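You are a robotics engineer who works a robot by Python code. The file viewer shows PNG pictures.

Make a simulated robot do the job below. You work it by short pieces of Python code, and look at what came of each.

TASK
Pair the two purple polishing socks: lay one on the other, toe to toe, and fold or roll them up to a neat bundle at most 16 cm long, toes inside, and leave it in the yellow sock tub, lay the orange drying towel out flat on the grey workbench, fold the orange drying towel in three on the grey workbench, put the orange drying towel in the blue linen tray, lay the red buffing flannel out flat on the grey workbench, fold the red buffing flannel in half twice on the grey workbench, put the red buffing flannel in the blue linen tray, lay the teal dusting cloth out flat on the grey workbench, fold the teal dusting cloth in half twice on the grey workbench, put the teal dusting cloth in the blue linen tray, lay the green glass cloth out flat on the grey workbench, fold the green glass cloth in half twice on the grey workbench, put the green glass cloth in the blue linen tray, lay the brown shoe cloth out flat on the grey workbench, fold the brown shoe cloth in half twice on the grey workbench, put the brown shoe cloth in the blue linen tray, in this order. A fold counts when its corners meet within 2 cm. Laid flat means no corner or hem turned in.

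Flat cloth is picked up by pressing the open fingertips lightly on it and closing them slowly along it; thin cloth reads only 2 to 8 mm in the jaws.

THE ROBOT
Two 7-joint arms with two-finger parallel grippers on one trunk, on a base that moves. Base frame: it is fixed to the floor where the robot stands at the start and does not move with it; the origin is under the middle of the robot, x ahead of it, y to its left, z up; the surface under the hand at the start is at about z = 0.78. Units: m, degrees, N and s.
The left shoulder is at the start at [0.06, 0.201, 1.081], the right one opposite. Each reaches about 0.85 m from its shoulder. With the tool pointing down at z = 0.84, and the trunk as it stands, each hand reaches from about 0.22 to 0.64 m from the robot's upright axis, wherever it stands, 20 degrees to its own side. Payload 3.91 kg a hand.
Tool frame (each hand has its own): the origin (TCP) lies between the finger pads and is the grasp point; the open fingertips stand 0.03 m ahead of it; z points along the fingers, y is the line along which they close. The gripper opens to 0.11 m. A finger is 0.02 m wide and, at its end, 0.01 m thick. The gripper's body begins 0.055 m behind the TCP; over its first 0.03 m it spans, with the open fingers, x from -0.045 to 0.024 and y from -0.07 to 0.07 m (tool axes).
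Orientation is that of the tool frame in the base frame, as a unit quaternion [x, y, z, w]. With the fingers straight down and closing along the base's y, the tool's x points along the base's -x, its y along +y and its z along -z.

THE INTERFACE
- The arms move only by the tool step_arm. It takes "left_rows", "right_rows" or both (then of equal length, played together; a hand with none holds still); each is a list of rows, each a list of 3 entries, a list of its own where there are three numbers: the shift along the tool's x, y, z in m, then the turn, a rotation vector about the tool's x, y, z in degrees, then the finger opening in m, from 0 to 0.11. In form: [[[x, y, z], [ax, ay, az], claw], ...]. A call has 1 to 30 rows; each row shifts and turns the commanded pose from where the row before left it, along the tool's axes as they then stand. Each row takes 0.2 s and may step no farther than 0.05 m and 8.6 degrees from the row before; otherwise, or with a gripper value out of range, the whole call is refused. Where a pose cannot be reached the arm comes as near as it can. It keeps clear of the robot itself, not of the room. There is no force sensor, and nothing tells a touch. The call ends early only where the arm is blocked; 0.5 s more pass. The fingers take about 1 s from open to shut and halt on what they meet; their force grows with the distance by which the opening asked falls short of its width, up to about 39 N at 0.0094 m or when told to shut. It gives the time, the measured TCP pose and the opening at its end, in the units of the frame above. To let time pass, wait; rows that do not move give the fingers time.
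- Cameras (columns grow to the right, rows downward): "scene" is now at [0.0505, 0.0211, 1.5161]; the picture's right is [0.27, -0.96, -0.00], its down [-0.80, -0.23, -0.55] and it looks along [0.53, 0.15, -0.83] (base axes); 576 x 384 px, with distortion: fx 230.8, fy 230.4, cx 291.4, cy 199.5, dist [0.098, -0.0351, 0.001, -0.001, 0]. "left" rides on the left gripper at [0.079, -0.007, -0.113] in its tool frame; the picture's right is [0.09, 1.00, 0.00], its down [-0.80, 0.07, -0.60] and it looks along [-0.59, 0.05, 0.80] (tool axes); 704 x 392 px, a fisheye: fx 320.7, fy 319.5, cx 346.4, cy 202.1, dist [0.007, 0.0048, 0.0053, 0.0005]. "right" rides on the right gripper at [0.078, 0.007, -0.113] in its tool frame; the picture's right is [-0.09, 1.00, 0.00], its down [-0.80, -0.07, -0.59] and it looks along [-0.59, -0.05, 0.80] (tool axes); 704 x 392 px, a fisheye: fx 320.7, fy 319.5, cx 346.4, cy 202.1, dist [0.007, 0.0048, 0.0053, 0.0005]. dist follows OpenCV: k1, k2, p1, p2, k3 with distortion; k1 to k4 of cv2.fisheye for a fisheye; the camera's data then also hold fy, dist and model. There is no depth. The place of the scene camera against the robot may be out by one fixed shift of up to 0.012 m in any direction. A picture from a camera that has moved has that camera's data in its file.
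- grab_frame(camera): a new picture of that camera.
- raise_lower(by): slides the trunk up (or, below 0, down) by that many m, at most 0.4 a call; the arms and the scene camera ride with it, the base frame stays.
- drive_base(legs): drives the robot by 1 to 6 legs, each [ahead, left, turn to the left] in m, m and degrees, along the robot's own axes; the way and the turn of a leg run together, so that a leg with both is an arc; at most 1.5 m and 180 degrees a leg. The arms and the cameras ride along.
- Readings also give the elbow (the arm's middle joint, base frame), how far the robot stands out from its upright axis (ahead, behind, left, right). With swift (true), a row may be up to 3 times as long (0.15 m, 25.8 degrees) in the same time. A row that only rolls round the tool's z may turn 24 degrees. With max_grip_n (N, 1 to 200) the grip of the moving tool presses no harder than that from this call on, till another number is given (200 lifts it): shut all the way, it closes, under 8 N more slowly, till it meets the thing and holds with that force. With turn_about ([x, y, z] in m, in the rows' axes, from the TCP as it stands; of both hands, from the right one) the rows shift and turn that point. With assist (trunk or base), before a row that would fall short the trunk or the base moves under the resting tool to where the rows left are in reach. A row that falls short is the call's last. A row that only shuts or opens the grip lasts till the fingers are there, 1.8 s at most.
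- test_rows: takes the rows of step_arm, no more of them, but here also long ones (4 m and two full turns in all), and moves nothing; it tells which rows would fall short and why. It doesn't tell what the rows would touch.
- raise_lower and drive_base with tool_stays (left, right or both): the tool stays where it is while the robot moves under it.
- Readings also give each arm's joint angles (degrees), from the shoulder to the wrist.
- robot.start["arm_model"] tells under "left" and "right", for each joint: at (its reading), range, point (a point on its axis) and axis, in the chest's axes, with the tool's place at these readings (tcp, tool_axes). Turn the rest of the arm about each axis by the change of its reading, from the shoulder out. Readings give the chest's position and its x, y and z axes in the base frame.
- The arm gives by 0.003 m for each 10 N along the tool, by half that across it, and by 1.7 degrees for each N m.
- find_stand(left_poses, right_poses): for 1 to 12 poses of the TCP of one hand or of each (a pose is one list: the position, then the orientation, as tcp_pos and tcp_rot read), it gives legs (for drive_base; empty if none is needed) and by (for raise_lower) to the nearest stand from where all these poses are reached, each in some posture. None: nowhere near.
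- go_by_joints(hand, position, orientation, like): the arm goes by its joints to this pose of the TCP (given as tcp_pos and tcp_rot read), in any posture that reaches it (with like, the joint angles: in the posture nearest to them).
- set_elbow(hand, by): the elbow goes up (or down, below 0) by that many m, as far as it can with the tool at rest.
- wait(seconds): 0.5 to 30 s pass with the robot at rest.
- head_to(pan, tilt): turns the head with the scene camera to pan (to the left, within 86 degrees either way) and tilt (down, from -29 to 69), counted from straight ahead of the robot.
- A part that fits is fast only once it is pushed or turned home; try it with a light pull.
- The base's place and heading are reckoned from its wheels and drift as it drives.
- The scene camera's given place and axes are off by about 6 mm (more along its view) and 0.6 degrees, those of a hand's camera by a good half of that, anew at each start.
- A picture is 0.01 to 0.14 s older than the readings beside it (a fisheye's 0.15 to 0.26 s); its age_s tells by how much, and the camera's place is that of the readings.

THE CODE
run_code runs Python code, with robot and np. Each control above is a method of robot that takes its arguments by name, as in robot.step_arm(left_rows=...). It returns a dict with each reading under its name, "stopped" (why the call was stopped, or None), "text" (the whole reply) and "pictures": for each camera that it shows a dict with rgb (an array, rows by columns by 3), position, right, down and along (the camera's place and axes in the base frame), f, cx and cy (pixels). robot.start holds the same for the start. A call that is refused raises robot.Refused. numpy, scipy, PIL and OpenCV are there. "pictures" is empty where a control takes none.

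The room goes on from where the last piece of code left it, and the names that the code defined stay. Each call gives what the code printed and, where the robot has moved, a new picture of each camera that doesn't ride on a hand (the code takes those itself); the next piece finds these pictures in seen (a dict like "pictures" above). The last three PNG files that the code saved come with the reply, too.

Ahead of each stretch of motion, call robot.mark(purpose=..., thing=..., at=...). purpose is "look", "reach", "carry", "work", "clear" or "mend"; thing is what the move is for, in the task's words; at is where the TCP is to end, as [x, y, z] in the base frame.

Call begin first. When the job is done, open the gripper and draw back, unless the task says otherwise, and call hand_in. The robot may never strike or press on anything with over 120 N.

Request:
begin()

```text
The code runs in /workdir/runs/start0.
time_s: 0.0
left_tcp_pos: [0.4911, 0.1538, 1.1069]
left_tcp_rot: [0.001, 1.0, 0.0, -0.001]
left_width: 0.1101
left_joint angles: [-16.5, 26.4, -0.4, 82.4, -19.5, 77.6, 21.4]
left_elbow: [0.2041, 0.2654, 1.382]
right_tcp_pos: [0.496, -0.3733, 1.0195]
right_tcp_rot: [0.0, 1.0, 0.001, 0.001]
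right_width: 0.1103
right_joint angles: [3.7, 27.8, -15.5, 82.7, -13.2, 64.9, -12.1]
right_elbow: [0.2161, -0.3112, 1.357]
trunk travel left (down, up): [-0.525, 0.065]
robot x, y, heading: [0.0039, -0.0007, -0.0]
stands out: [0.542, 0.287, 0.334, 0.443]
chest position: [0.0018, 0.0, 1.0809]
chest axes: [[1.0, 0.0, -0.0021], [0.0, 1.0, 0.0004], [0.0021, -0.0004, 1.0]]
head pan, tilt: [15.7, 56.5]
at 0 s; pictures: scene
```

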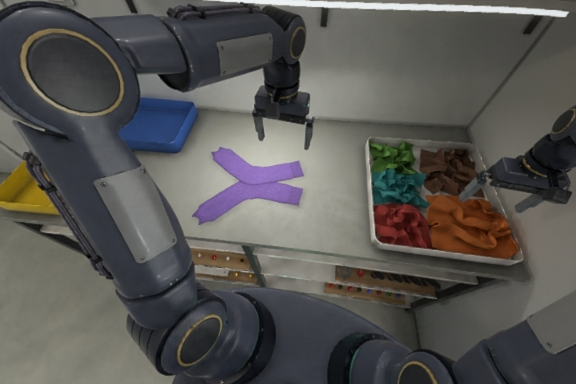

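```python
import numpy as np, cv2, json
from PIL import Image
print(robot.start.keys())
print(robot.start['arm_model'])
for c in ['scene','left','right']:
    r=robot.grab_frame(camera=c)
    p=r['pictures'][c]
    print(c,{k:v for k,v in p.items() if k!='rgb'})
    im=Image.fromarray(p['rgb']); im=im.resize((im.width*2,im.height*2),Image.LANCZOS); im.save(f'{c}.png')
print(r['text'])
```

```text
dict_keys(['stopped', 'text', 'time_s', 'left_tcp_pos', 'left_tcp_rot', 'left_width', 'left_joint angles', 'left_elbow', 'right_tcp_pos', 'right_tcp_rot', 'right_width', 'right_joint angles', 'right_elbow', 'trunk travel left (down, up)', 'robot x, y, heading', 'stands out', 'chest position', 'chest axes', 'head pan, tilt', 'pictures', 'arm_model'])
{'left': {'at': [-16.48, 26.43, -0.41, 82.42, -19.55, 77.59, 21.41], 'range': [[-129.0, 129.0], [-84.0, 118.0], [-147.0, 147.0], [2.0, 152.0], [-164.0, 164.0], [-115.0, 115.0], [-172.0, 172.0]], 'point': [[0.0581, 0.1466, -0.1509], [0.0578, 0.2019, 0.0003], [0.1009, 0.221, 0.09], [0.2014, 0.2657, 0.2995], [0.2923, 0.2301, 0.2783], [0.4853, 0.1544, 0.2334], [0.4856, 0.1544, 0.1634]], 'axis': [[-0.0019, 0.3433, 0.9392], [0.2844, 0.9006, -0.3286], [-0.4251, -0.1888, -0.8853], [0.2782, 0.9034, -0.3262], [-0.9099, 0.3567, 0.2118], [0.3651, 0.931, 0.0008], [-0.0032, 0.0004, 1.0]], 'slides': [False, False, False, False, False, False, False], 'tcp': [0.486, 0.1543, 0.0284], 'tool_axes': [[-1.0, 0.0001, -0.0032], [0.0001, 1.0, -0.0004], [0.0032, -0.0004, -1.0]]}, 'right': {'at': [3.74, 27.76, -15.47, 82.72, -13.21, 64.85, -12.09], 'range': [[-129.0, 129.0], [-84.0, 118.0], [-147.0, 147.0], [2.0, 152.0], [-164.0, 164.0], [-115.0, 115.0], [-172.0, 172.0]], 'point': [[0.0581, -0.1458, -0.1508], [0.0578, -0.2009, 0.0004], [0.1047, -0.2346, 0.0838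], [0.2143, -0.313, 0.2783], [0.3028, -0.3319, 0.2361], [0.4909, -0.3721, 0.1466], [0.4912, -0.3721, 0.0766]], 'axis': [[0.0019, 0.3425, -0.9395], [0.0645, 0.9375, 0.3419], [0.4631, -0.3316, 0.822], [0.298, 0.9316, 0.208], [0.8867, -0.1895, -0.4218], [0.2093, 0.9778, 0.0008], [0.0036, 0.0001, -1.0]], 'slides': [False, False, False, False, False, False, False], 'tcp': [0.4917, -0.3721, -0.0584], 'tool_axes': [[-1.0, -0.0001, -0.0036], [-0.0001, 1.0, 0.0001], [0.0036, 0.0001, -1.0]]}}
scene {'position': array([0.0505, 0.0211, 1.5161]), 'right': array([ 0.2707, -0.9627, -0.001 ]), 'down': array([-0.8039, -0.2255, -0.5504]), 'along': array([ 0.5296,  0.1498, -0.8349]), 'f': 230.8, 'cx': 291.4, 'cy': 199.5, 'fy': 230.4, 'dist': array([ 0.098 , -0.0351,  0.001 , -0.001 ,  0.    ]), 'model': 'radial', 'age_s': 0.024}
left {'position': array([0.4126, 0.1474, 1.22  ]), 'right': array([-8.86e-02,  9.96e-01, -5.00e-04]), 'down': array([0.8011, 0.0715, 0.5942]), 'along': array([ 0.5918,  0.0523, -0.8043]), 'f': 320.7, 'cx': 346.4, 'cy': 202.1, 'fy': 319.5, 'dist': array([0.007 , 0.0048, 0.0053, 0.0005]), 'model': 'fisheye', 'age_s': 0.237}
right {'position': array([ 0.4157, -0.3664,  1.1333]), 'right': array([8.86e-02, 9.96e-01, 6.00e-04]), 'down': array([ 0.8019, -0.0717,  0.5932]), 'along': array([ 0.5909, -0.0521, -0.8051]), 'f': 320.7, 'cx': 346.4, 'cy': 202.1, 'fy': 319.5, 'dist': array([0.007 , 0.0048, 0.0053, 0.0005]), 'model': 'fisheye', 'age_s': 0.23}
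taken
at 0 s; pictures: scene.png, left.png, right.png
```

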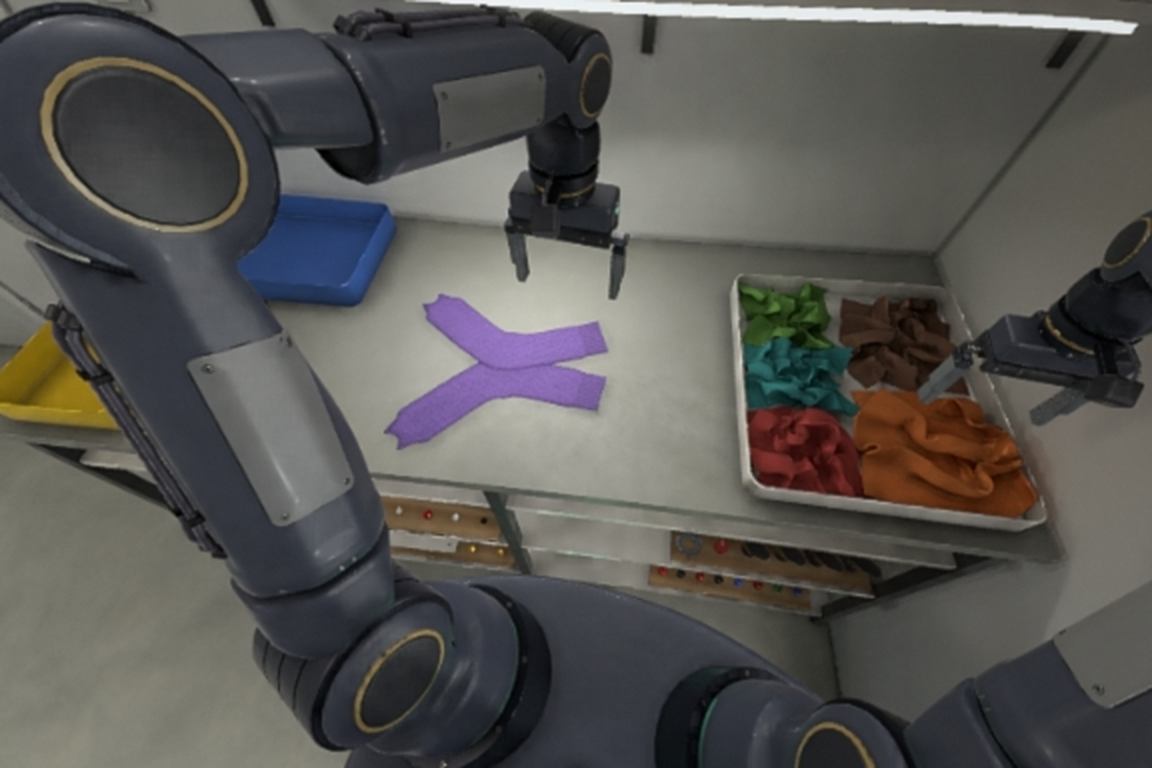

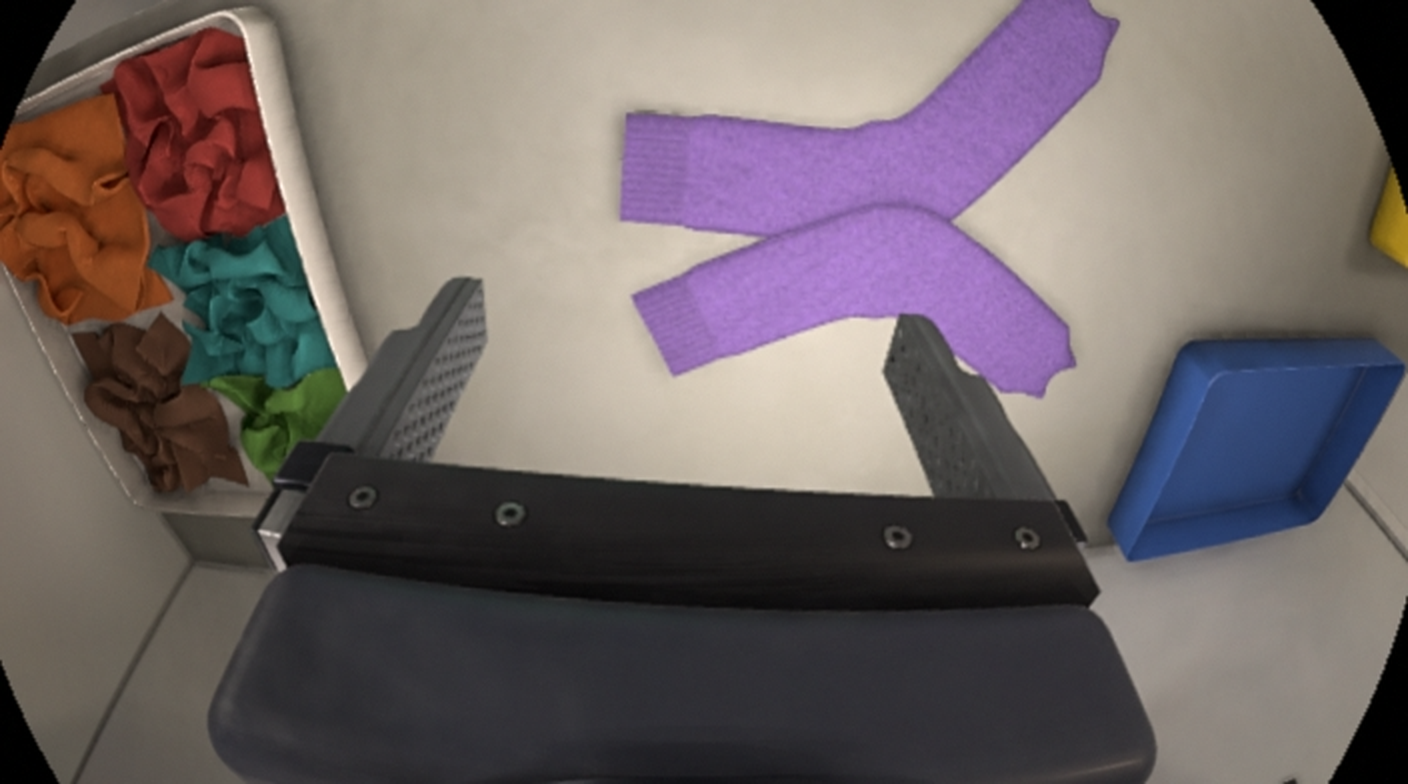

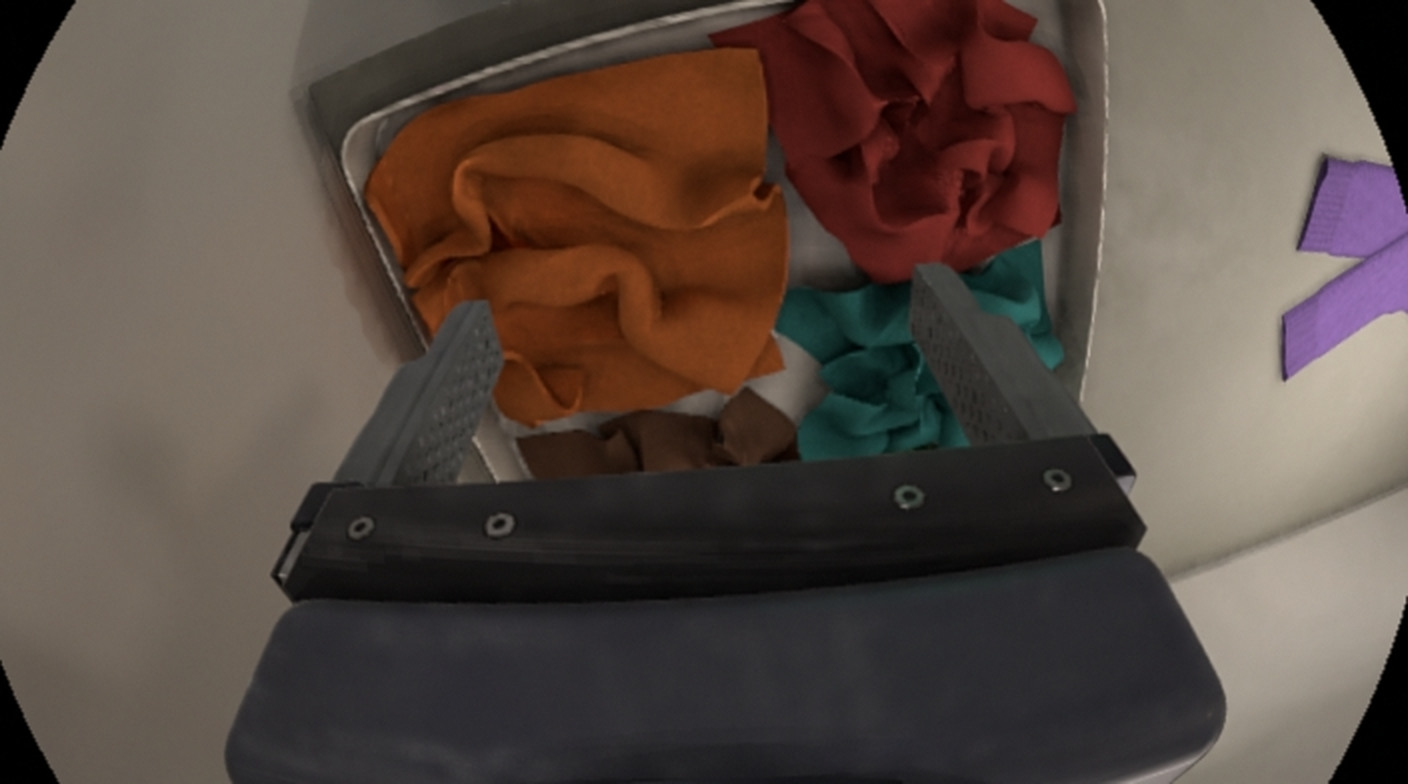

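```python
import time
lib = r'''
import numpy as np, cv2
from PIL import Image, ImageDraw
from scipy.spatial.transform import Rotation as Rot, Slerp
def proj(p,P):
    P=np.asarray(P,float); sh=P.shape[:-1]; P=P.reshape(-1,3)-p['position']
    x=P@p['right']; y=P@p['down']; z=P@p['along']; d=p['dist']
    if p['model']=='fisheye':
        r=np.hypot(x,y)+1e-12; th=np.arctan2(r,z)
        td=th*(1+d[0]*th**2+d[1]*th**4+d[2]*th**6+d[3]*th**8)
        u=td*x/r; v=td*y/r
        bad=th>1.25
    else:
        zz=np.maximum(z,1e-6); a=x/zz; b=y/zz; r2=a*a+b*b
        k=1+d[0]*r2+d[1]*r2*r2+d[4]*r2**3
        u=a*k+2*d[2]*a*b+d[3]*(r2+2*a*a); v=b*k+d[2]*(r2+2*b*b)+2*d[3]*a*b
        bad=(z<=0)|(r2>3.0)
    o=np.stack([u*p['f']+p['cx'],v*p['fy']+p['cy']],-1); o[bad]=-1000
    return o.reshape(sh+(2,))
def ray(p,uv):
    uv=np.asarray(uv,float).reshape(-1,1,2)
    K=np.array([[p['f'],0,p['cx']],[0,p['fy'],p['cy']],[0,0,1]])
    if p['model']=='fisheye':
        n=cv2.fisheye.undistortPoints(uv,K,np.array(p['dist']).reshape(4,1))
    else:
        n=cv2.undistortPointsIter(uv,K,np.array(p['dist']),None,None,(cv2.TERM_CRITERIA_COUNT|cv2.TERM_CRITERIA_EPS,100,1e-9))
    n=n.reshape(-1,2)
    d=n[:,:1]*p['right']+n[:,1:]*p['down']+p['along']
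    return d/np.linalg.norm(d,axis=1,keepdims=True)
def back(p,uv,z):
    d=ray(p,uv); t=(z-p['position'][2])/d[:,2]
    o=p['position']+d*t[:,None]
    return o[0] if len(o)==1 else o
def tri(*a):
    A=np.zeros((3,3));b=np.zeros(3);R=[]
    for p,uv in a:
        d=ray(p,uv)[0]; M=np.eye(3)-np.outer(d,d); A+=M; b+=M@p['position']; R.append((M,p['position']))
    X=np.linalg.solve(A,b)
    return X,[round(float(np.linalg.norm(M@(X-c))),4) for M,c in R]
def ortho(p,x0,x1,y0,y1,z,s=1500):
    xs=x1-(np.arange(int(round((x1-x0)*s)))+.5)/s; ys=y1-(np.arange(int(round((y1-y0)*s)))+.5)/s
    X,Y=np.meshgrid(xs,ys,indexing='ij'); uv=proj(p,np.stack([X,Y,np.full_like(X,z)],-1)).astype(np.float32)
    return cv2.remap(p['rgb'],uv[...,0],uv[...,1],cv2.INTER_CUBIC)
def top(p,x0,x1,y0,y1,z,name,s=1500,g=0.05,gain=1.0,pts=None):
    im=np.clip(ortho(p,x0,x1,y0,y1,z,s).astype(float)*gain,0,255).astype(np.uint8)
    I=Image.fromarray(im); D=ImageDraw.Draw(I,'RGBA')
    for x in np.arange(np.ceil(x0/g-1e-6)*g,x1+1e-6,g):
        v=(x1-x)*s; D.line([(0,v),(I.width,v)],fill=(255,255,255,60)); D.text((2,v+1),'%.2f'%x,fill=(255,255,0,255))
    for y in np.arange(np.ceil(y0/g-1e-6)*g,y1+1e-6,g):
        u=(y1-y)*s; D.line([(u,0),(u,I.height)],fill=(255,255,255,60)); D.text((u+2,2),'%.2f'%y,fill=(0,255,255,255))
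    if pts is not None:
        for q in pts:
            u=(y1-q[1])*s; v=(x1-q[0])*s; D.ellipse([u-3,v-3,u+3,v+3],outline=(255,0,255,255))
    if name: I.save(name)
    return I
def crop(p,u0,v0,u1,v1,k,name,gain=1.0,g=20,pts=None):
    im=np.clip(p['rgb'].astype(float)*gain,0,255).astype(np.uint8)
    I=Image.fromarray(im).crop((u0,v0,u1,v1)); I=I.resize((int(I.width*k),int(I.height*k)),Image.BICUBIC); D=ImageDraw.Draw(I,'RGBA')
    if g:
        for u in range((u0//g+1)*g,u1,g):
            x=(u+.5-u0)*k; D.line([(x,0),(x,I.height)],fill=(255,255,255,35)); D.text((x+1,1),str(u),fill=(0,255,255,255))
        for v in range((v0//g+1)*g,v1,g):
            y=(v+.5-v0)*k; D.line([(0,y),(I.width,y)],fill=(255,255,255,35)); D.text((1,y+1),str(v),fill=(255,255,0,255))
    if pts is not None:
        for q in proj(p,np.array(pts)):
            x=(q[0]+.5-u0)*k; y=(q[1]+.5-v0)*k; D.ellipse([x-4,y-4,x+4,y+4],outline=(255,0,255,255))
    if name: I.save(name)
    return I
'''
open('lib1.py','w').write(lib); exec(lib)
def snap(c): return robot.grab_frame(camera=c)['pictures'][c]
S0=snap('scene');L0=snap('left');R0=snap('right')
top(S0,0.1,1.0,-0.7,1.1,0.78,'a.png',s=800,g=0.1)
top(L0,0.2,0.9,-0.3,0.9,0.78,'b.png',s=1200)
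top(R0,0.2,0.9,-0.7,0.3,0.78,'c.png',s=1200,gain=1.3)
```

```text
at 0 s; pictures: a.png, b.png, c.png
```

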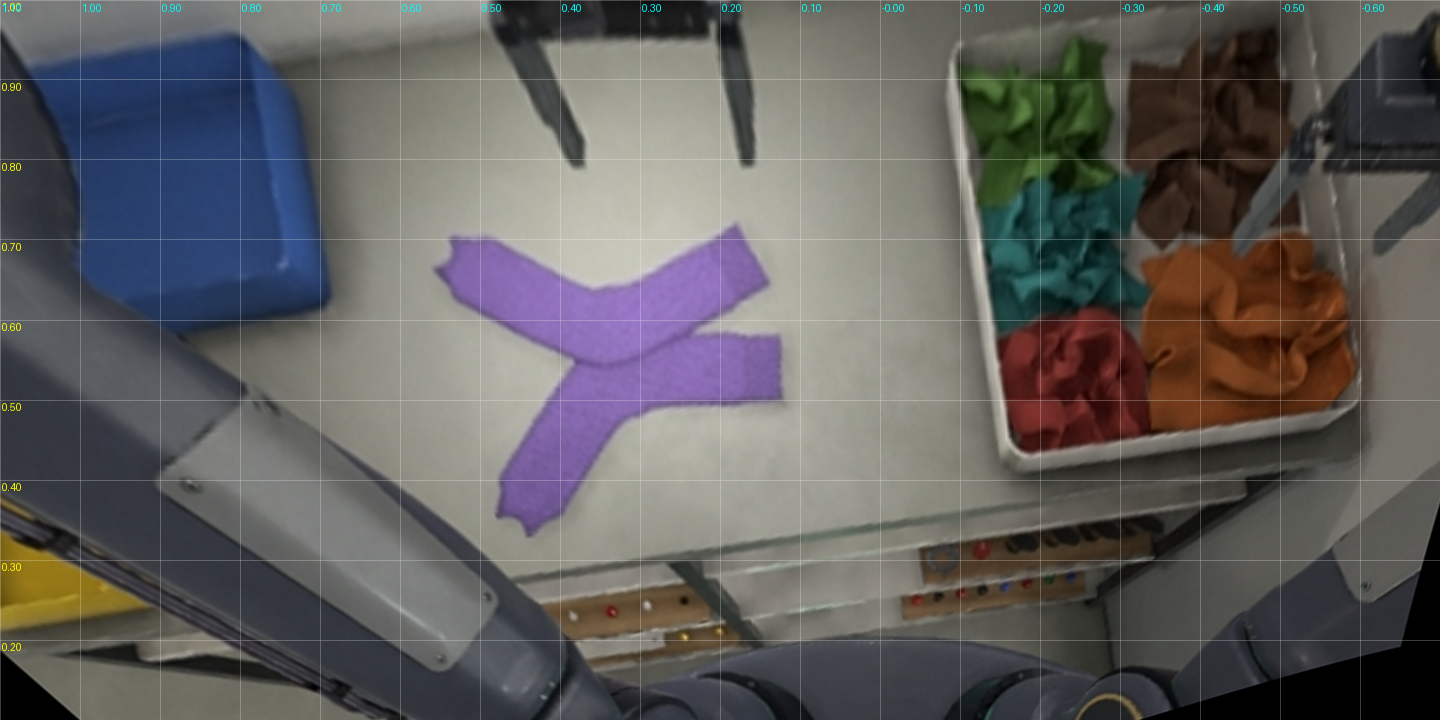

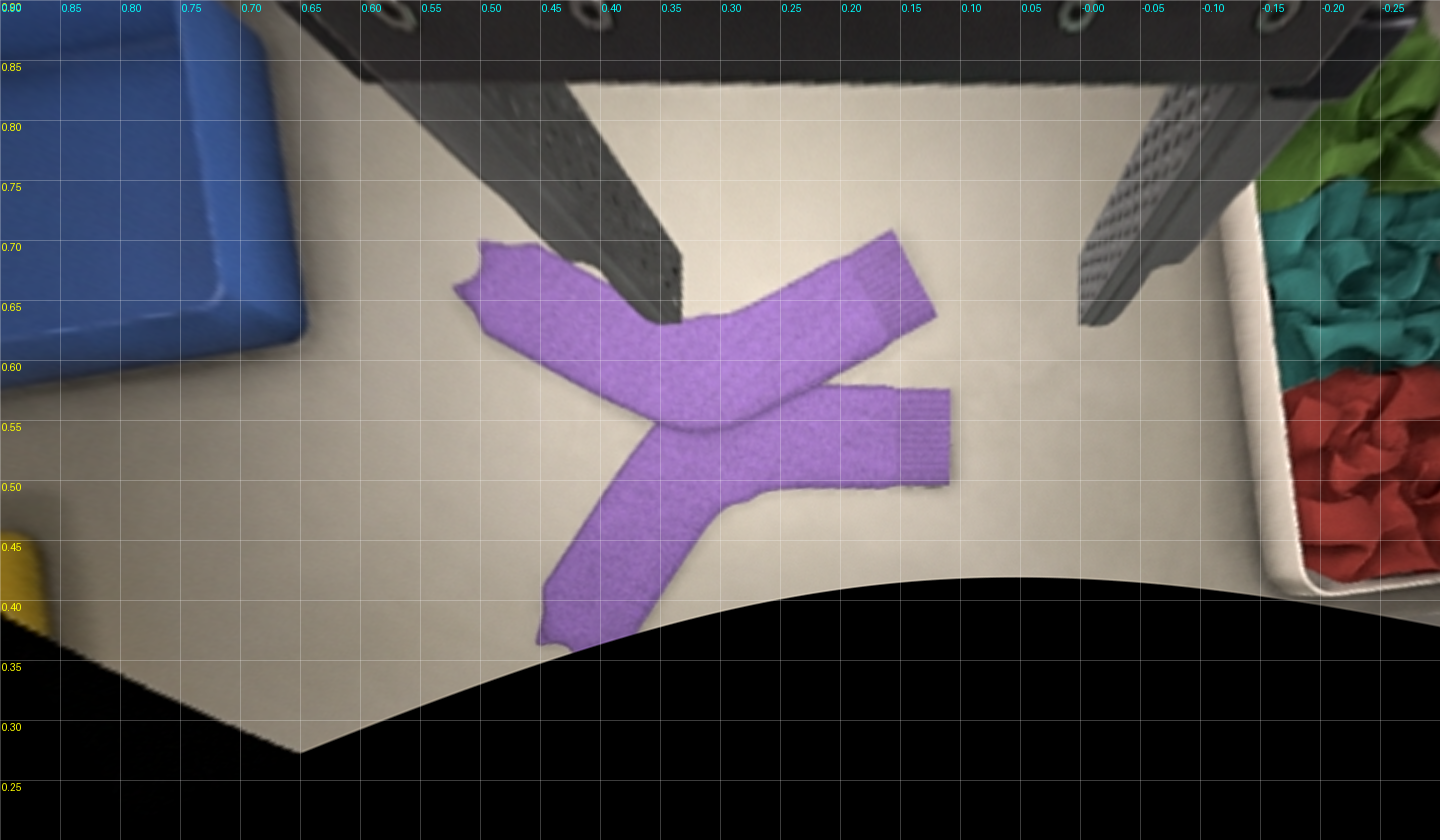

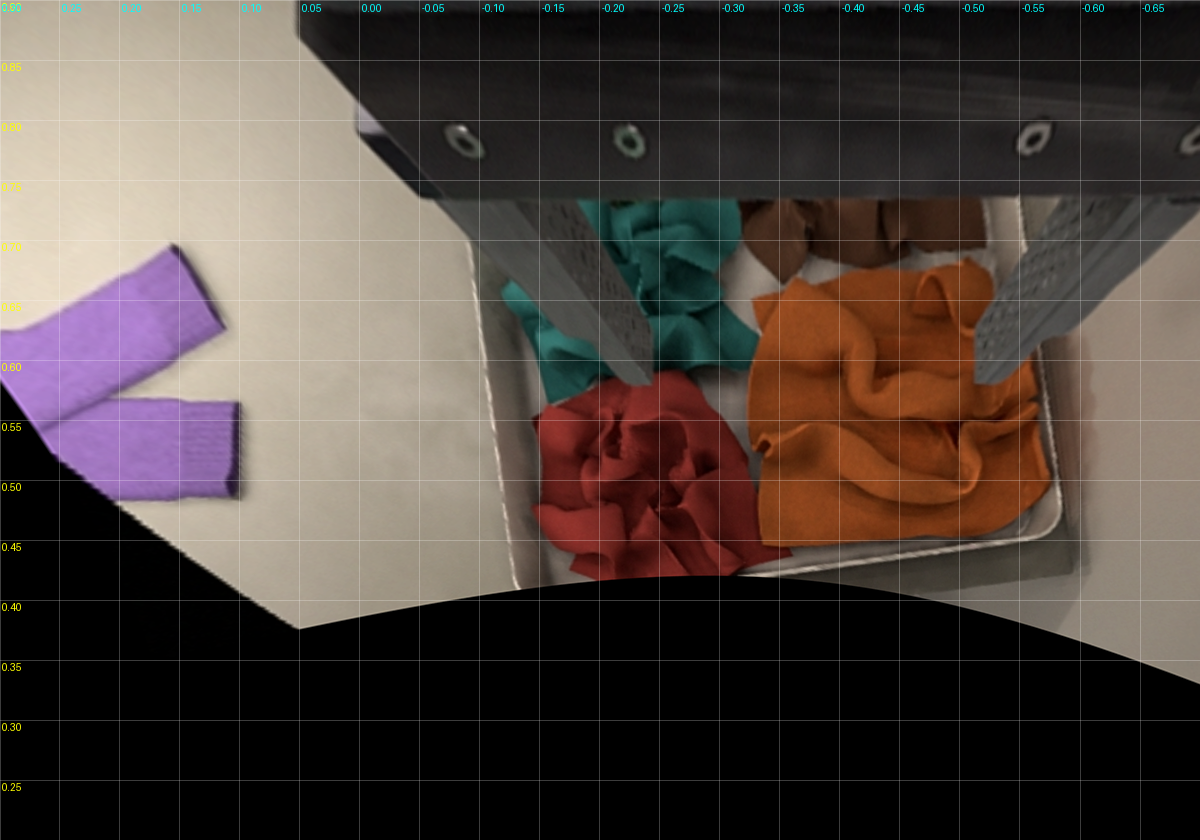

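```python
def avg(c,n=6):
    ps=[snap(c) for i in range(n)]
    p=dict(ps[-1]); p['rgb']=np.mean([q['rgb'].astype(float) for q in ps],0).round().astype(np.uint8); return p
S0=avg('scene');L0=avg('left');R0=avg('right')
crop(S0,180,90,340,235,7,'a.png',g=10)
crop(L0,290,0,580,210,5,'b.png',g=10)
crop(R0,620,60,704,200,7,'c.png',g=10)
```

```text
at 0 s; pictures: a.png, b.png, c.png
```

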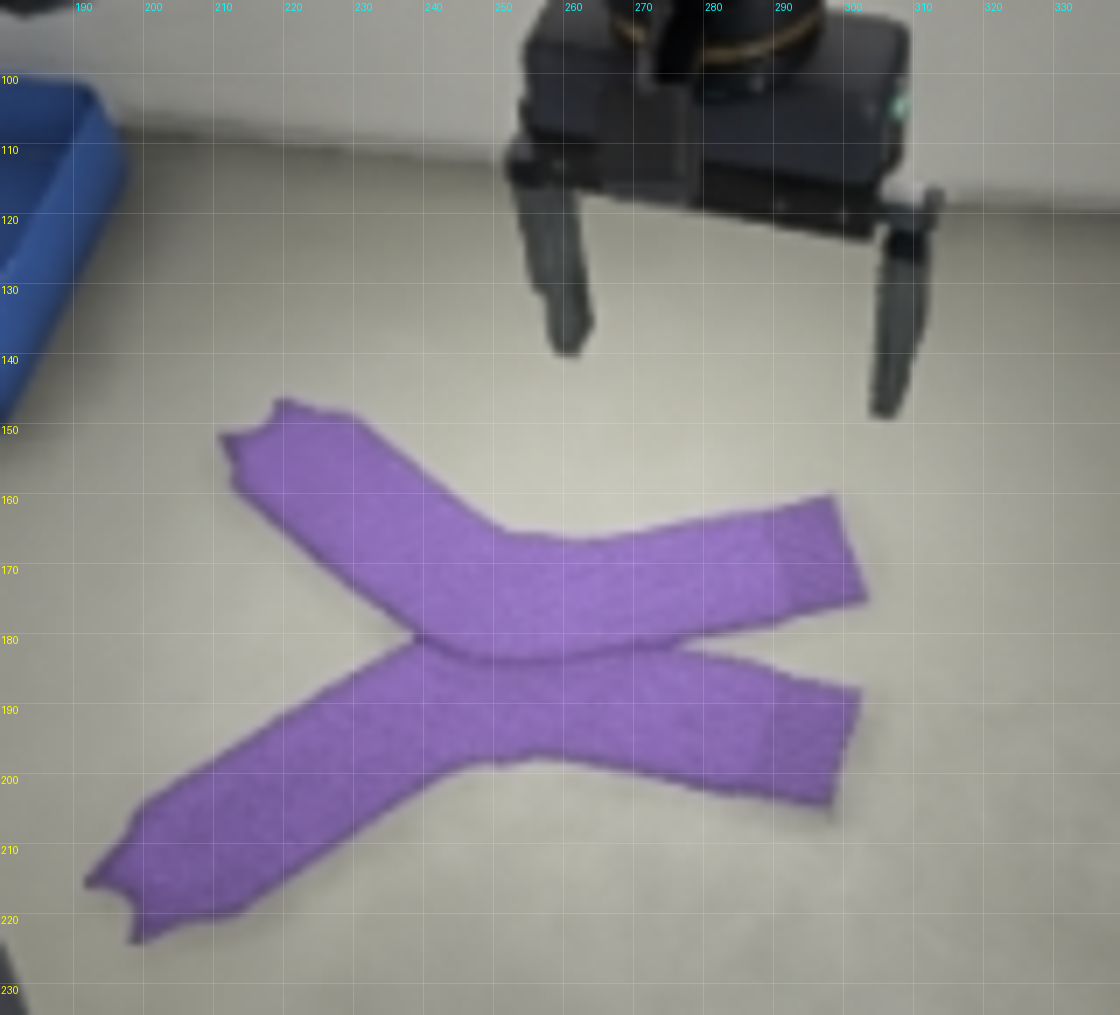

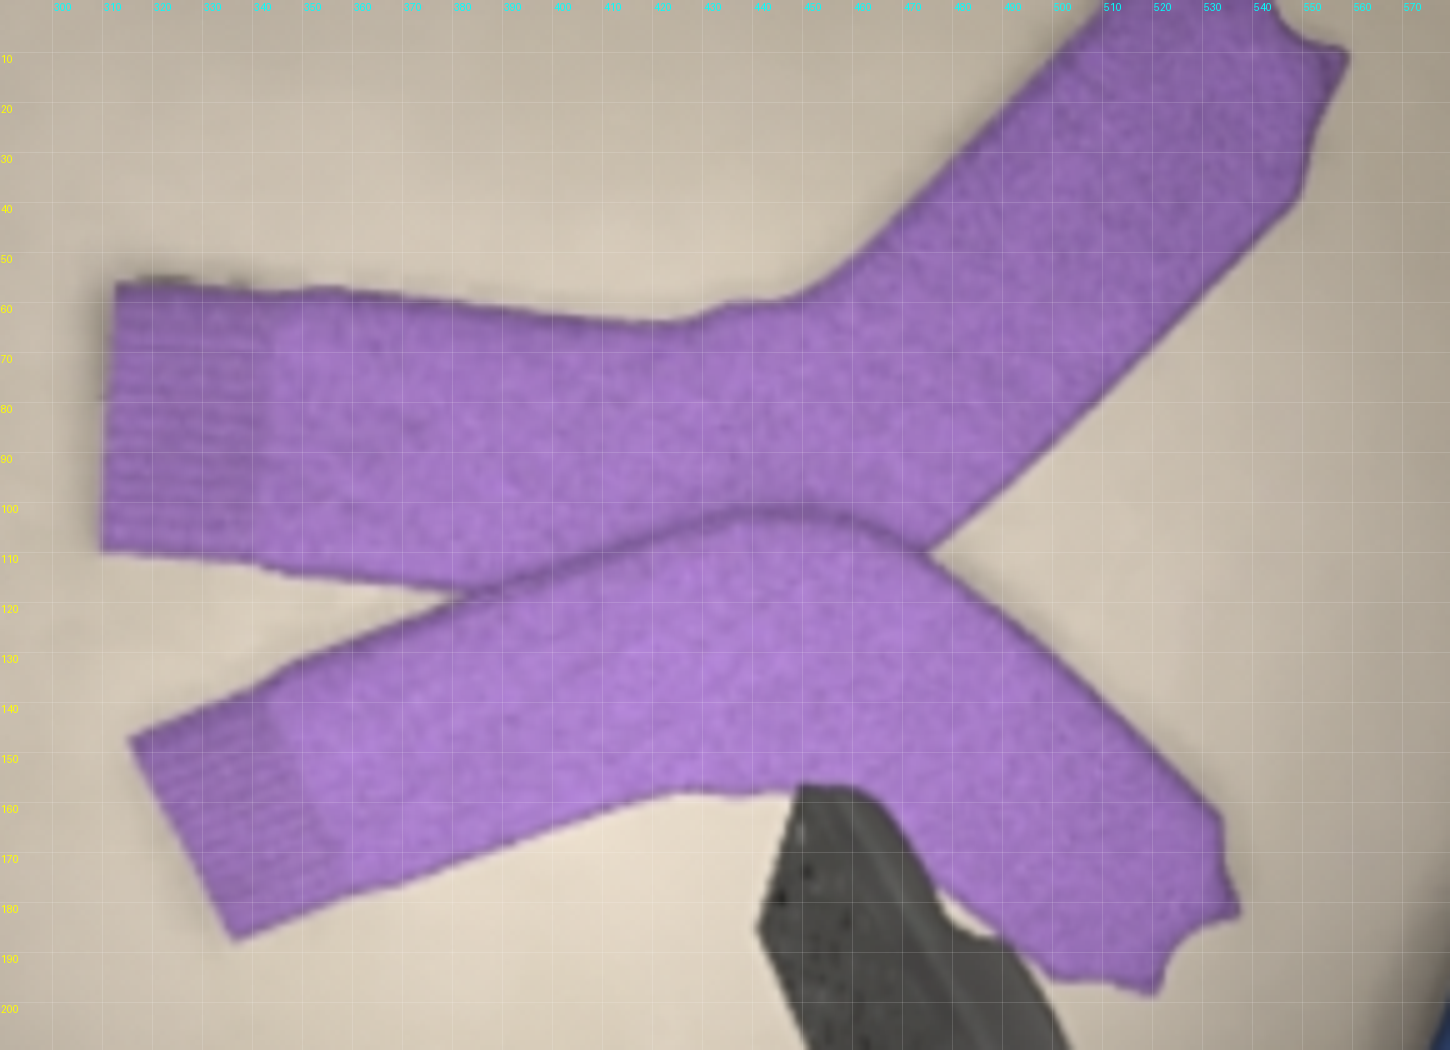

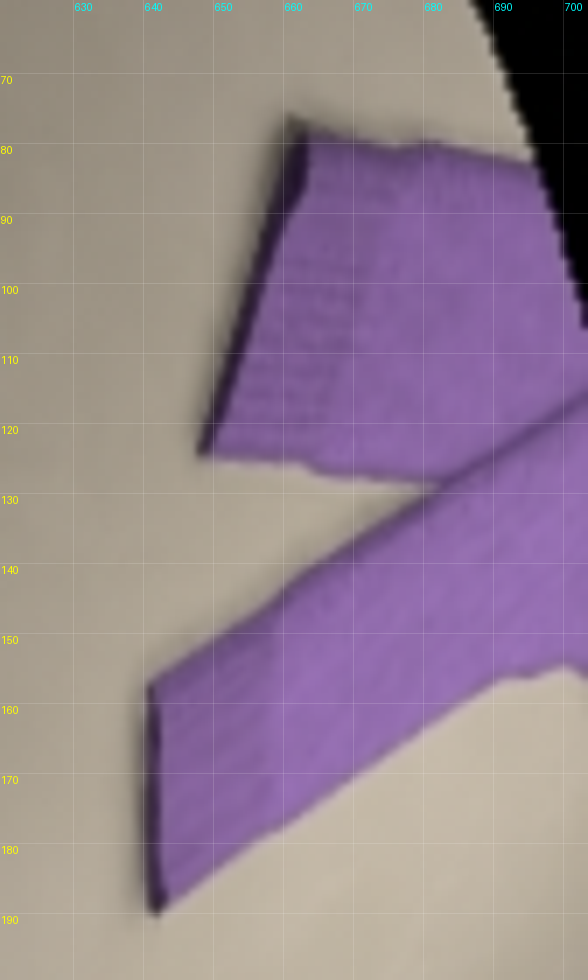

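```python
st=robot.start
def pose(h,r=None):
    r=r or st
    return np.array(r[h+'_tcp_pos']),Rot.from_quat(r[h+'_tcp_rot'])
def tips(h,r=None,w=0.11):
    p,R=pose(h,r)
    return np.array([p+R.apply([x,s*(w/2+t),0.03]) for s in(-1,1) for x in(.01,-.01) for t in (0,.01)])
a=crop(L0,200,120,280,200,8,None,g=10,pts=tips('left'));b=crop(L0,420,135,500,215,8,None,g=10,pts=tips('left'))
c=crop(R0,200,130,280,210,8,None,g=10,pts=tips('right'),gain=1.4);d=crop(R0,430,115,510,195,8,None,g=10,pts=tips('right'),gain=1.4)
I=Image.new('RGB',(1280,1280));I.paste(a,(0,0));I.paste(b,(640,0));I.paste(c,(0,640));I.paste(d,(640,640));I.save('a.png')
a=crop(S0,240,100,320,160,9,None,g=10,pts=tips('left'));b=crop(S0,450,160,550,220,9,None,g=10,pts=tips('right'),gain=1.3)
I=Image.new('RGB',(1620,540));I.paste(a,(0,0));I.paste(b,(720,0));I.save('b.png')
print(proj(L0,tips('left')).round(1),proj(R0,tips('right')).round(1))
for l,r_ in [((312.8,56.3),(663.5,78.5)),((309.7,109.5),(649.5,124.8)),((315.2,147),(641.5,157.3)),((336.3,187.7),(643.3,189.3))]:
    print(tri((L0,l),(R0,r_)))
```

```text
[[238.3 135.3]
 [220.  134.6]
 [241.3 169. ]
 [224.  168. ]
 [452.9 152.7]
 [470.1 154.8]
 [443.5 184.5]
 [460.  186. ]] [[240.5 155.4]
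 [223.4 157.5]
 [249.6 186.9]
 [233.3 188.4]
 [453.  138.7]
 [471.2 138.1]
 [450.  172.1]
 [467.3 171.2]]
(array([0.49105108, 0.10923491, 0.77978915]), [0.0049, 0.0049])
(array([0.57052113, 0.10870225, 0.77886361]), [0.0046, 0.0046])
(array([0.63198021, 0.1193521 , 0.77778506]), [0.0044, 0.0044])
(array([0.69840776, 0.15698174, 0.78429112]), [0.0058, 0.0058])
at 0 s; pictures: a.png, b.png
```

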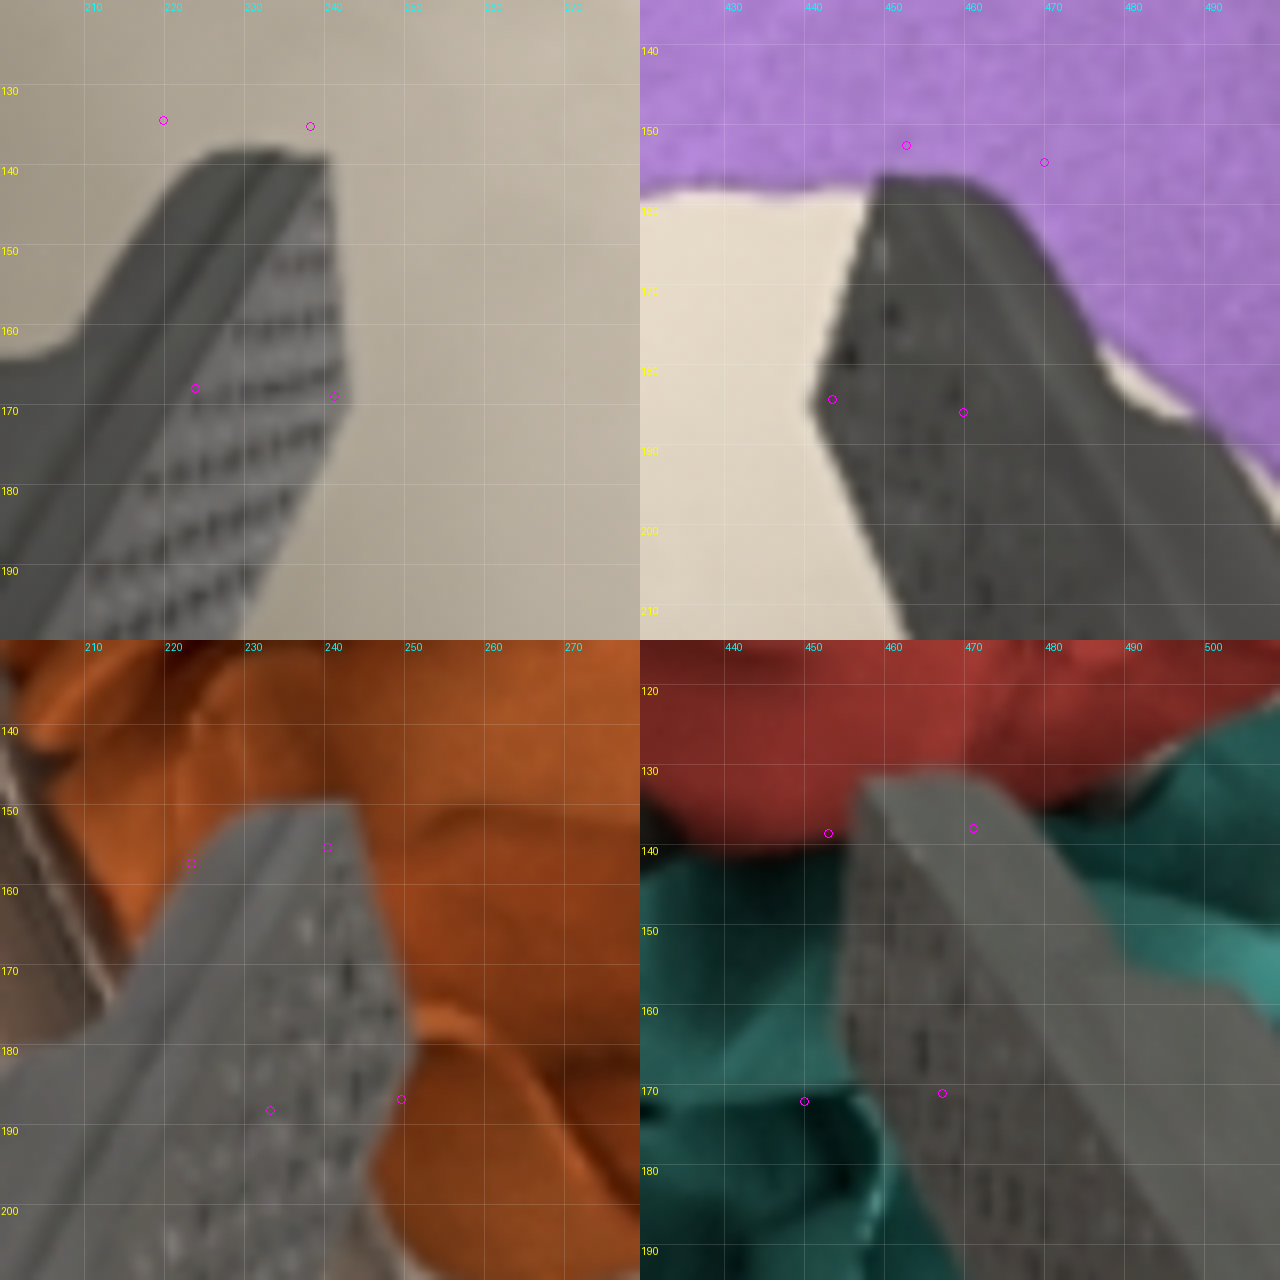

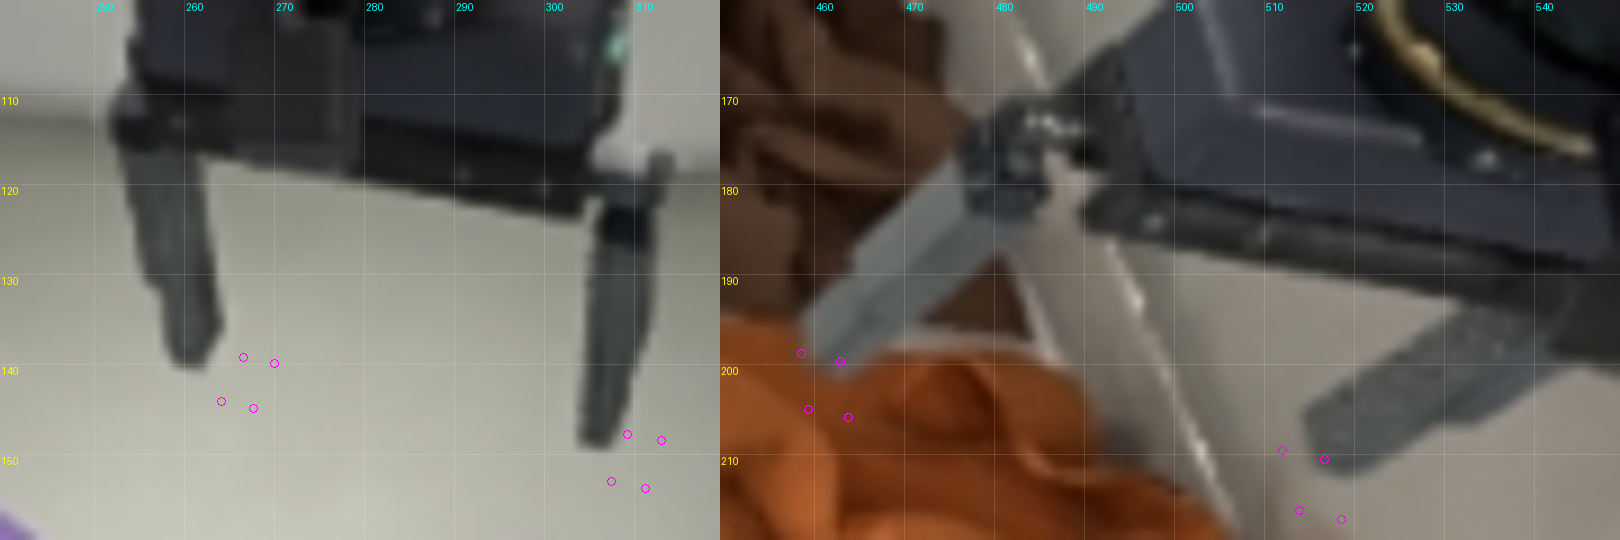

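```python
from scipy.optimize import least_squares
def corr(p,c):
    q=dict(p); M=np.stack([p['right'],p['down'],p['along']],1)
    U,_,Vt=np.linalg.svd(M); M=U@Vt
    q['position']=p['position']+M@c[:3]+(c[6:9] if len(c)>6 else 0)
    M2=M@Rot.from_rotvec(np.radians(c[3:6])).as_matrix()
    q['right'],q['down'],q['along']=M2.T
    return q
def tp(h,v,r=None):
    p,R=pose(h,r); return p+R.apply(v)
KN=[('left',L0,tp('left',[.01,-.055,.03]),(240.8,138.9)),('left',L0,tp('left',[-.01,-.055,.03]),(243.3,170.5)),
    ('left',L0,tp('left',[.01,.055,.03]),(449,156.3)),('left',L0,tp('left',[-.01,.055,.03]),(440.6,185.3)),
    ('right',R0,tp('right',[.01,-.055,.03]),(243.6,149.5)),('right',R0,tp('right',[-.01,-.055,.03]),(251.8,180)),
    ('right',R0,tp('right',[.01,.055,.03]),(457,131.5)),('right',R0,tp('right',[-.01,.055,.03]),(453.8,164.5)),
    ('scene',S0,tp('left',[.01,.055,.03]),(262.2,140.6)),('scene',S0,tp('left',[-.01,.055,.03]),(264.4,135.8)),('scene',S0,tp('left',[.01,-.055,.03]),(303.7,149.2)),
    ('scene',S0,tp('right',[.01,.055,.03]),(463.5,202)),('scene',S0,tp('right',[-.01,-.055,.03]),(514.3,205.8)),('scene',S0,tp('right',[.01,-.055,.03]),(516,211.5))]
UN=[[('left',L0,(312.8,56.3)),('right',R0,(663.5,78.5)),('scene',S0,(298.3,204.8))],
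    [('left',L0,(309.7,109.5)),('right',R0,(649.5,124.8)),('scene',S0,(302.6,188))],
    [('left',L0,(315.2,147)),('right',R0,(641.5,157.3)),('scene',S0,(303.7,175.4))],
    [('left',L0,(336.3,187.7)),('right',R0,(643.3,189.3)),('scene',S0,(298.6,160.2))],
    [('left',L0,(537.8,182.5)),('scene',S0,(210.7,151.6))],[('left',L0,(521,198.5)),('scene',S0,(219,146.5))],
    [('left',L0,(559.5,10)),('scene',S0,(191.3,216))],[('left',L0,(475,110)),('scene',S0,(238.8,180.5))]]
def calib():
    X0=[tri(*[(p,uv) for _,p,uv in o])[0] for o in UN]
    def un(x): return {'left':x[:6],'right':x[6:12],'scene':x[12:21]}
    def f(x):
        C=un(x);r=[]
        for h in('left','right'): r+=list(C[h]/[.0025,.0025,.004,.3,.3,.3])
        r+=list(C['scene']/[.004,.004,.008,.5,.5,.5,.006,.006,.006])
        for c,p,P,uv in KN: r+=list((proj(corr(p,C[c]),P)-uv)/(1.5 if c!='scene' else .7))
        for i,o in enumerate(UN):
            for c,p,uv in o: r+=list((proj(corr(p,C[c]),x[21+3*i:24+3*i])-uv)/.6)
        return np.array(r)
    s=least_squares(f,np.r_[np.zeros(21),np.ravel(X0)],x_scale='jac')
    return un(s.x),s.x[21:].reshape(-1,3),s
CAL,X,s=calib()
np.set_printoptions(precision=4,suppress=True,linewidth=160)
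print(CAL,X,s.fun.round(1),sep='\n')
S=corr(S0,CAL['scene']);L=corr(L0,CAL['left']);Rr=corr(R0,CAL['right'])
print('front',back(S,[(200,239),(300,251),(400,263),(10,211),(528,280)],.78))
print('back',back(S,[(200,109),(250,112.5),(330,119),(467,127)],.78))
```

```text
{'left': array([-0.0004, -0.0005, -0.0046,  0.0683,  0.274 , -0.0173]), 'right': array([-0.0021,  0.0028,  0.0008, -0.2882,  0.0566,  0.3265]), 'scene': array([ 0.0022,  0.0003,  0.0125, -0.5266,  0.3501,  0.5015,  0.0045, -0.0038, -0.0062])}
[[0.4929 0.1098 0.7807]
 [0.5731 0.1097 0.7791]
 [0.6352 0.1205 0.7777]
 [0.7029 0.1587 0.7838]
 [0.6632 0.5368 0.7701]
 [0.711  0.5239 0.7581]
 [0.3565 0.4618 0.7731]
 [0.545  0.3592 0.7755]]
[-0.2 -0.2 -1.1  0.2  0.9 -0.1 -0.8  1.1  0.2 -1.   0.2  1.1  0.5  0.1  1.6 -1.1  0.7  1.   0.8 -0.6 -1.  -0.3 -0.4 -0.1  0.4  0.2 -0.6 -0.2  0.6 -0.2 -0.4
  0.4  0.5 -0.4 -0.2 -0.2  0.2 -0.1  0.   0.3 -0.5 -0.4 -0.6  1.2 -0.1 -0.8 -0.7 -0.5  0.9 -0.3  0.1  0.   0.1 -0.9  0.4  0.1  0.2  0.1 -0.3  0.5  0.1  0.1
  0.4  0.1 -0.4  0.4  0.2  0.3 -0.8 -0.   1.   0.3  0.1 -0.  -0.  -0.1 -0.1  0.   0.   0.   0.   0.   0.   0.   0.   0.4  0.1  0.8  0.4]
front [[ 0.283   0.3884  0.78  ]
 [ 0.3265  0.0601  0.78  ]
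 [ 0.3724 -0.2459  0.78  ]
 [ 0.2208  1.0416  0.78  ]
 [ 0.4218 -0.5918  0.78  ]]
back [[ 0.8979  0.6979  0.78  ]
 [ 0.9411  0.4608  0.78  ]
 [ 0.9952  0.0806  0.78  ]
 [ 1.0804 -0.5097  0.78  ]]
at 0 s; pictures: none, as the robot has not moved
```

```python
lib2=r'''
def ori(yaw=0,tilt=0,tdir=None,):
    # tool down, closing along y turned by yaw; then fingers leaned by tilt toward compass direction tdir (default: yaw)
    R=Rot.from_euler('z',yaw,degrees=True)*Rot.from_quat([0,1,0,0])
    if tdir is None: tdir=yaw
    a=np.radians(tdir); ax=np.array([np.sin(a),-np.cos(a),0])
    return Rot.from_rotvec(ax*np.radians(tilt))*R
def rel(p0,R0,p1,R1,w):
    return [[float(x) for x in R0.inv().apply(p1-p0)],[float(x) for x in np.degrees((R0.inv()*R1).as_rotvec())],float(w)]
AM=robot.start['arm_model']
def fk(h,q):
    m=AM[h]; R=Rot.identity(); t=np.zeros(3); pts=[]
    for i in range(7):
        a=np.array(m['axis'][i]); a/=np.linalg.norm(a); c=np.array(m['point'][i]); pts.append(R.apply(c)+t)
        Ri=Rot.from_rotvec(a*np.radians(q[i]-m['at'][i])); t=t+R.apply(c-Ri.apply(c)); R=R*Ri
    return R.apply(m['tcp'])+t, R*Rot.from_matrix(np.array(m['tool_axes']).T), np.array(pts)
'''
open('lib2.py','w').write(lib2); exec(lib2)
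print(ori(0,30).as_matrix())
p,R=pose('left')
for x in(.62,.66,.69,.72):
    r=robot.test_rows(left_rows=[rel(p,R,np.array([x,.2,.81]),ori(),.05)]); print(x,r['text'])
for x in(.76,.8):
    r=robot.test_rows(left_rows=[rel(p,R,np.array([x,.2,.81]),ori(0,30),.05)]); print(x,r['text'])
for x in(.75,.8,.9):
    r=robot.find_stand(left_poses=[[x,.4,.81,0,1,0,0]]); print(x,r['text'])
print(r)
```

```text
[[-0.866  0.     0.5  ]
 [ 0.     1.     0.   ]
 [-0.5    0.    -0.866]]
0.62 every row is in reach
0.66 every row is in reach
0.69 every row is in reach
0.72 left hand would fall short: row 1 (row 1: joint 4 at its end (1 is at the shoulder); short by 0.016 m and 0.0 degrees; no clear posture reaches the last pose from here; it does with the base 0.1 m ahead and 0.0 to the left; it does with the tool turned by [21.0, -21.0, 0.0] degrees about the base axes; with assist the robot looks for a place from which the rows are in reach)
0.76 every row is in reach
0.8 every row is in reach
0.75 legs: [[0.0, 0.3, 0.0], [0.0, 0.0, -60.0]]
by: 0.0
0.8 legs: [[0.0, 0.3, 0.0], [0.0, 0.0, -60.0]]
by: 0.0
0.9 legs: None
by: None
{'stopped': None, 'text': 'legs: None\nby: None', 'legs': None, 'by': None, 'pictures': {}}
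at 0 s; pictures: scene
```

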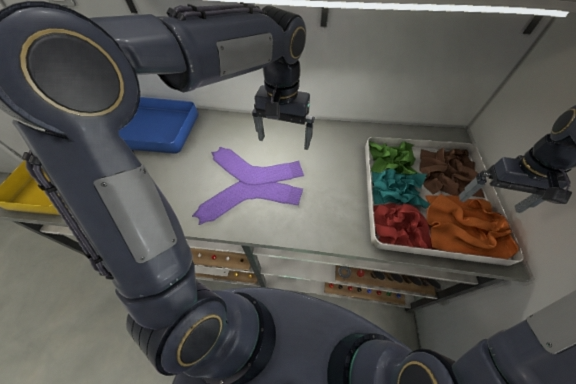

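```python
robot.mark(purpose='reach',thing='purple polishing socks',at=[0.44,0.44,1.107])
st=robot.drive_base(legs=[[-0.015,0.22,7.7]])
print(st['text'])
st=robot.head_to(pan=0,tilt=56.5)
print(st['text'])
def cam(c,n=4): 
    p=avg(c,n); q=corr(p,CAL[c]); q['raw']=p; q['name']=c; return q
S1=cam('scene');L1=cam('left');R1=cam('right')
def big(p,name,k=2,gain=1.0): crop(p,0,0,p['rgb'].shape[1],p['rgb'].shape[0],k,name,g=0,gain=gain)
big(S1,'a.png');big(L1,'b.png');big(R1,'c.png',gain=1.3)
```

```text
time_s: 2.0
left_tcp_pos: [0.4331, 0.4372, 1.1073]
left_tcp_rot: [-0.072, 0.997, 0.0, -0.001]
left_width: 0.1101
left_joint angles: [-16.5, 26.4, -0.4, 82.4, -19.5, 77.7, 21.4]
left_elbow: [0.1324, 0.5074, 1.3798]
right_tcp_pos: [0.5131, -0.0829, 1.0203]
right_tcp_rot: [-0.072, 0.997, 0.001, -0.001]
right_width: 0.1103
right_joint angles: [3.7, 27.7, -15.5, 82.7, -13.2, 64.9, -12.1]
right_elbow: [0.2288, -0.0644, 1.3599]
trunk travel left (down, up): [-0.525, 0.065]
robot x, y, heading: [-0.0333, 0.2146, 8.3]
stands out: [0.542, 0.287, 0.335, 0.442]
chest position: [-0.0278, 0.2155, 1.0805]
chest axes: [[0.9898, 0.1421, -0.002], [-0.1421, 0.9899, 0.0001], [0.002, 0.0002, 1.0]]
head pan, tilt: [15.7, 56.5]
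time_s: 3.2
left_tcp_pos: [0.4323, 0.4364, 1.1074]
left_tcp_rot: [-0.071, 0.998, 0.001, -0.001]
left_width: 0.1101
left_joint angles: [-16.5, 26.4, -0.4, 82.3, -19.5, 77.7, 21.4]
left_elbow: [0.1324, 0.5074, 1.3798]
right_tcp_pos: [0.5134, -0.0832, 1.0206]
right_tcp_rot: [-0.072, 0.997, 0.001, -0.001]
right_width: 0.1103
right_joint angles: [3.7, 27.8, -15.5, 82.7, -13.2, 64.9, -12.1]
right_elbow: [0.2292, -0.066, 1.361]
trunk travel left (down, up): [-0.525, 0.065]
robot x, y, heading: [-0.0333, 0.2144, 8.3]
stands out: [0.542, 0.287, 0.334, 0.443]
chest position: [-0.0276, 0.2151, 1.0805]
chest axes: [[0.9899, 0.1418, -0.0021], [-0.1418, 0.9899, 0.0004], [0.0021, -0.0001, 1.0]]
head pan, tilt: [0.1, 56.5]
at 3 s; pictures: scene, a.png, b.png, c.png
```

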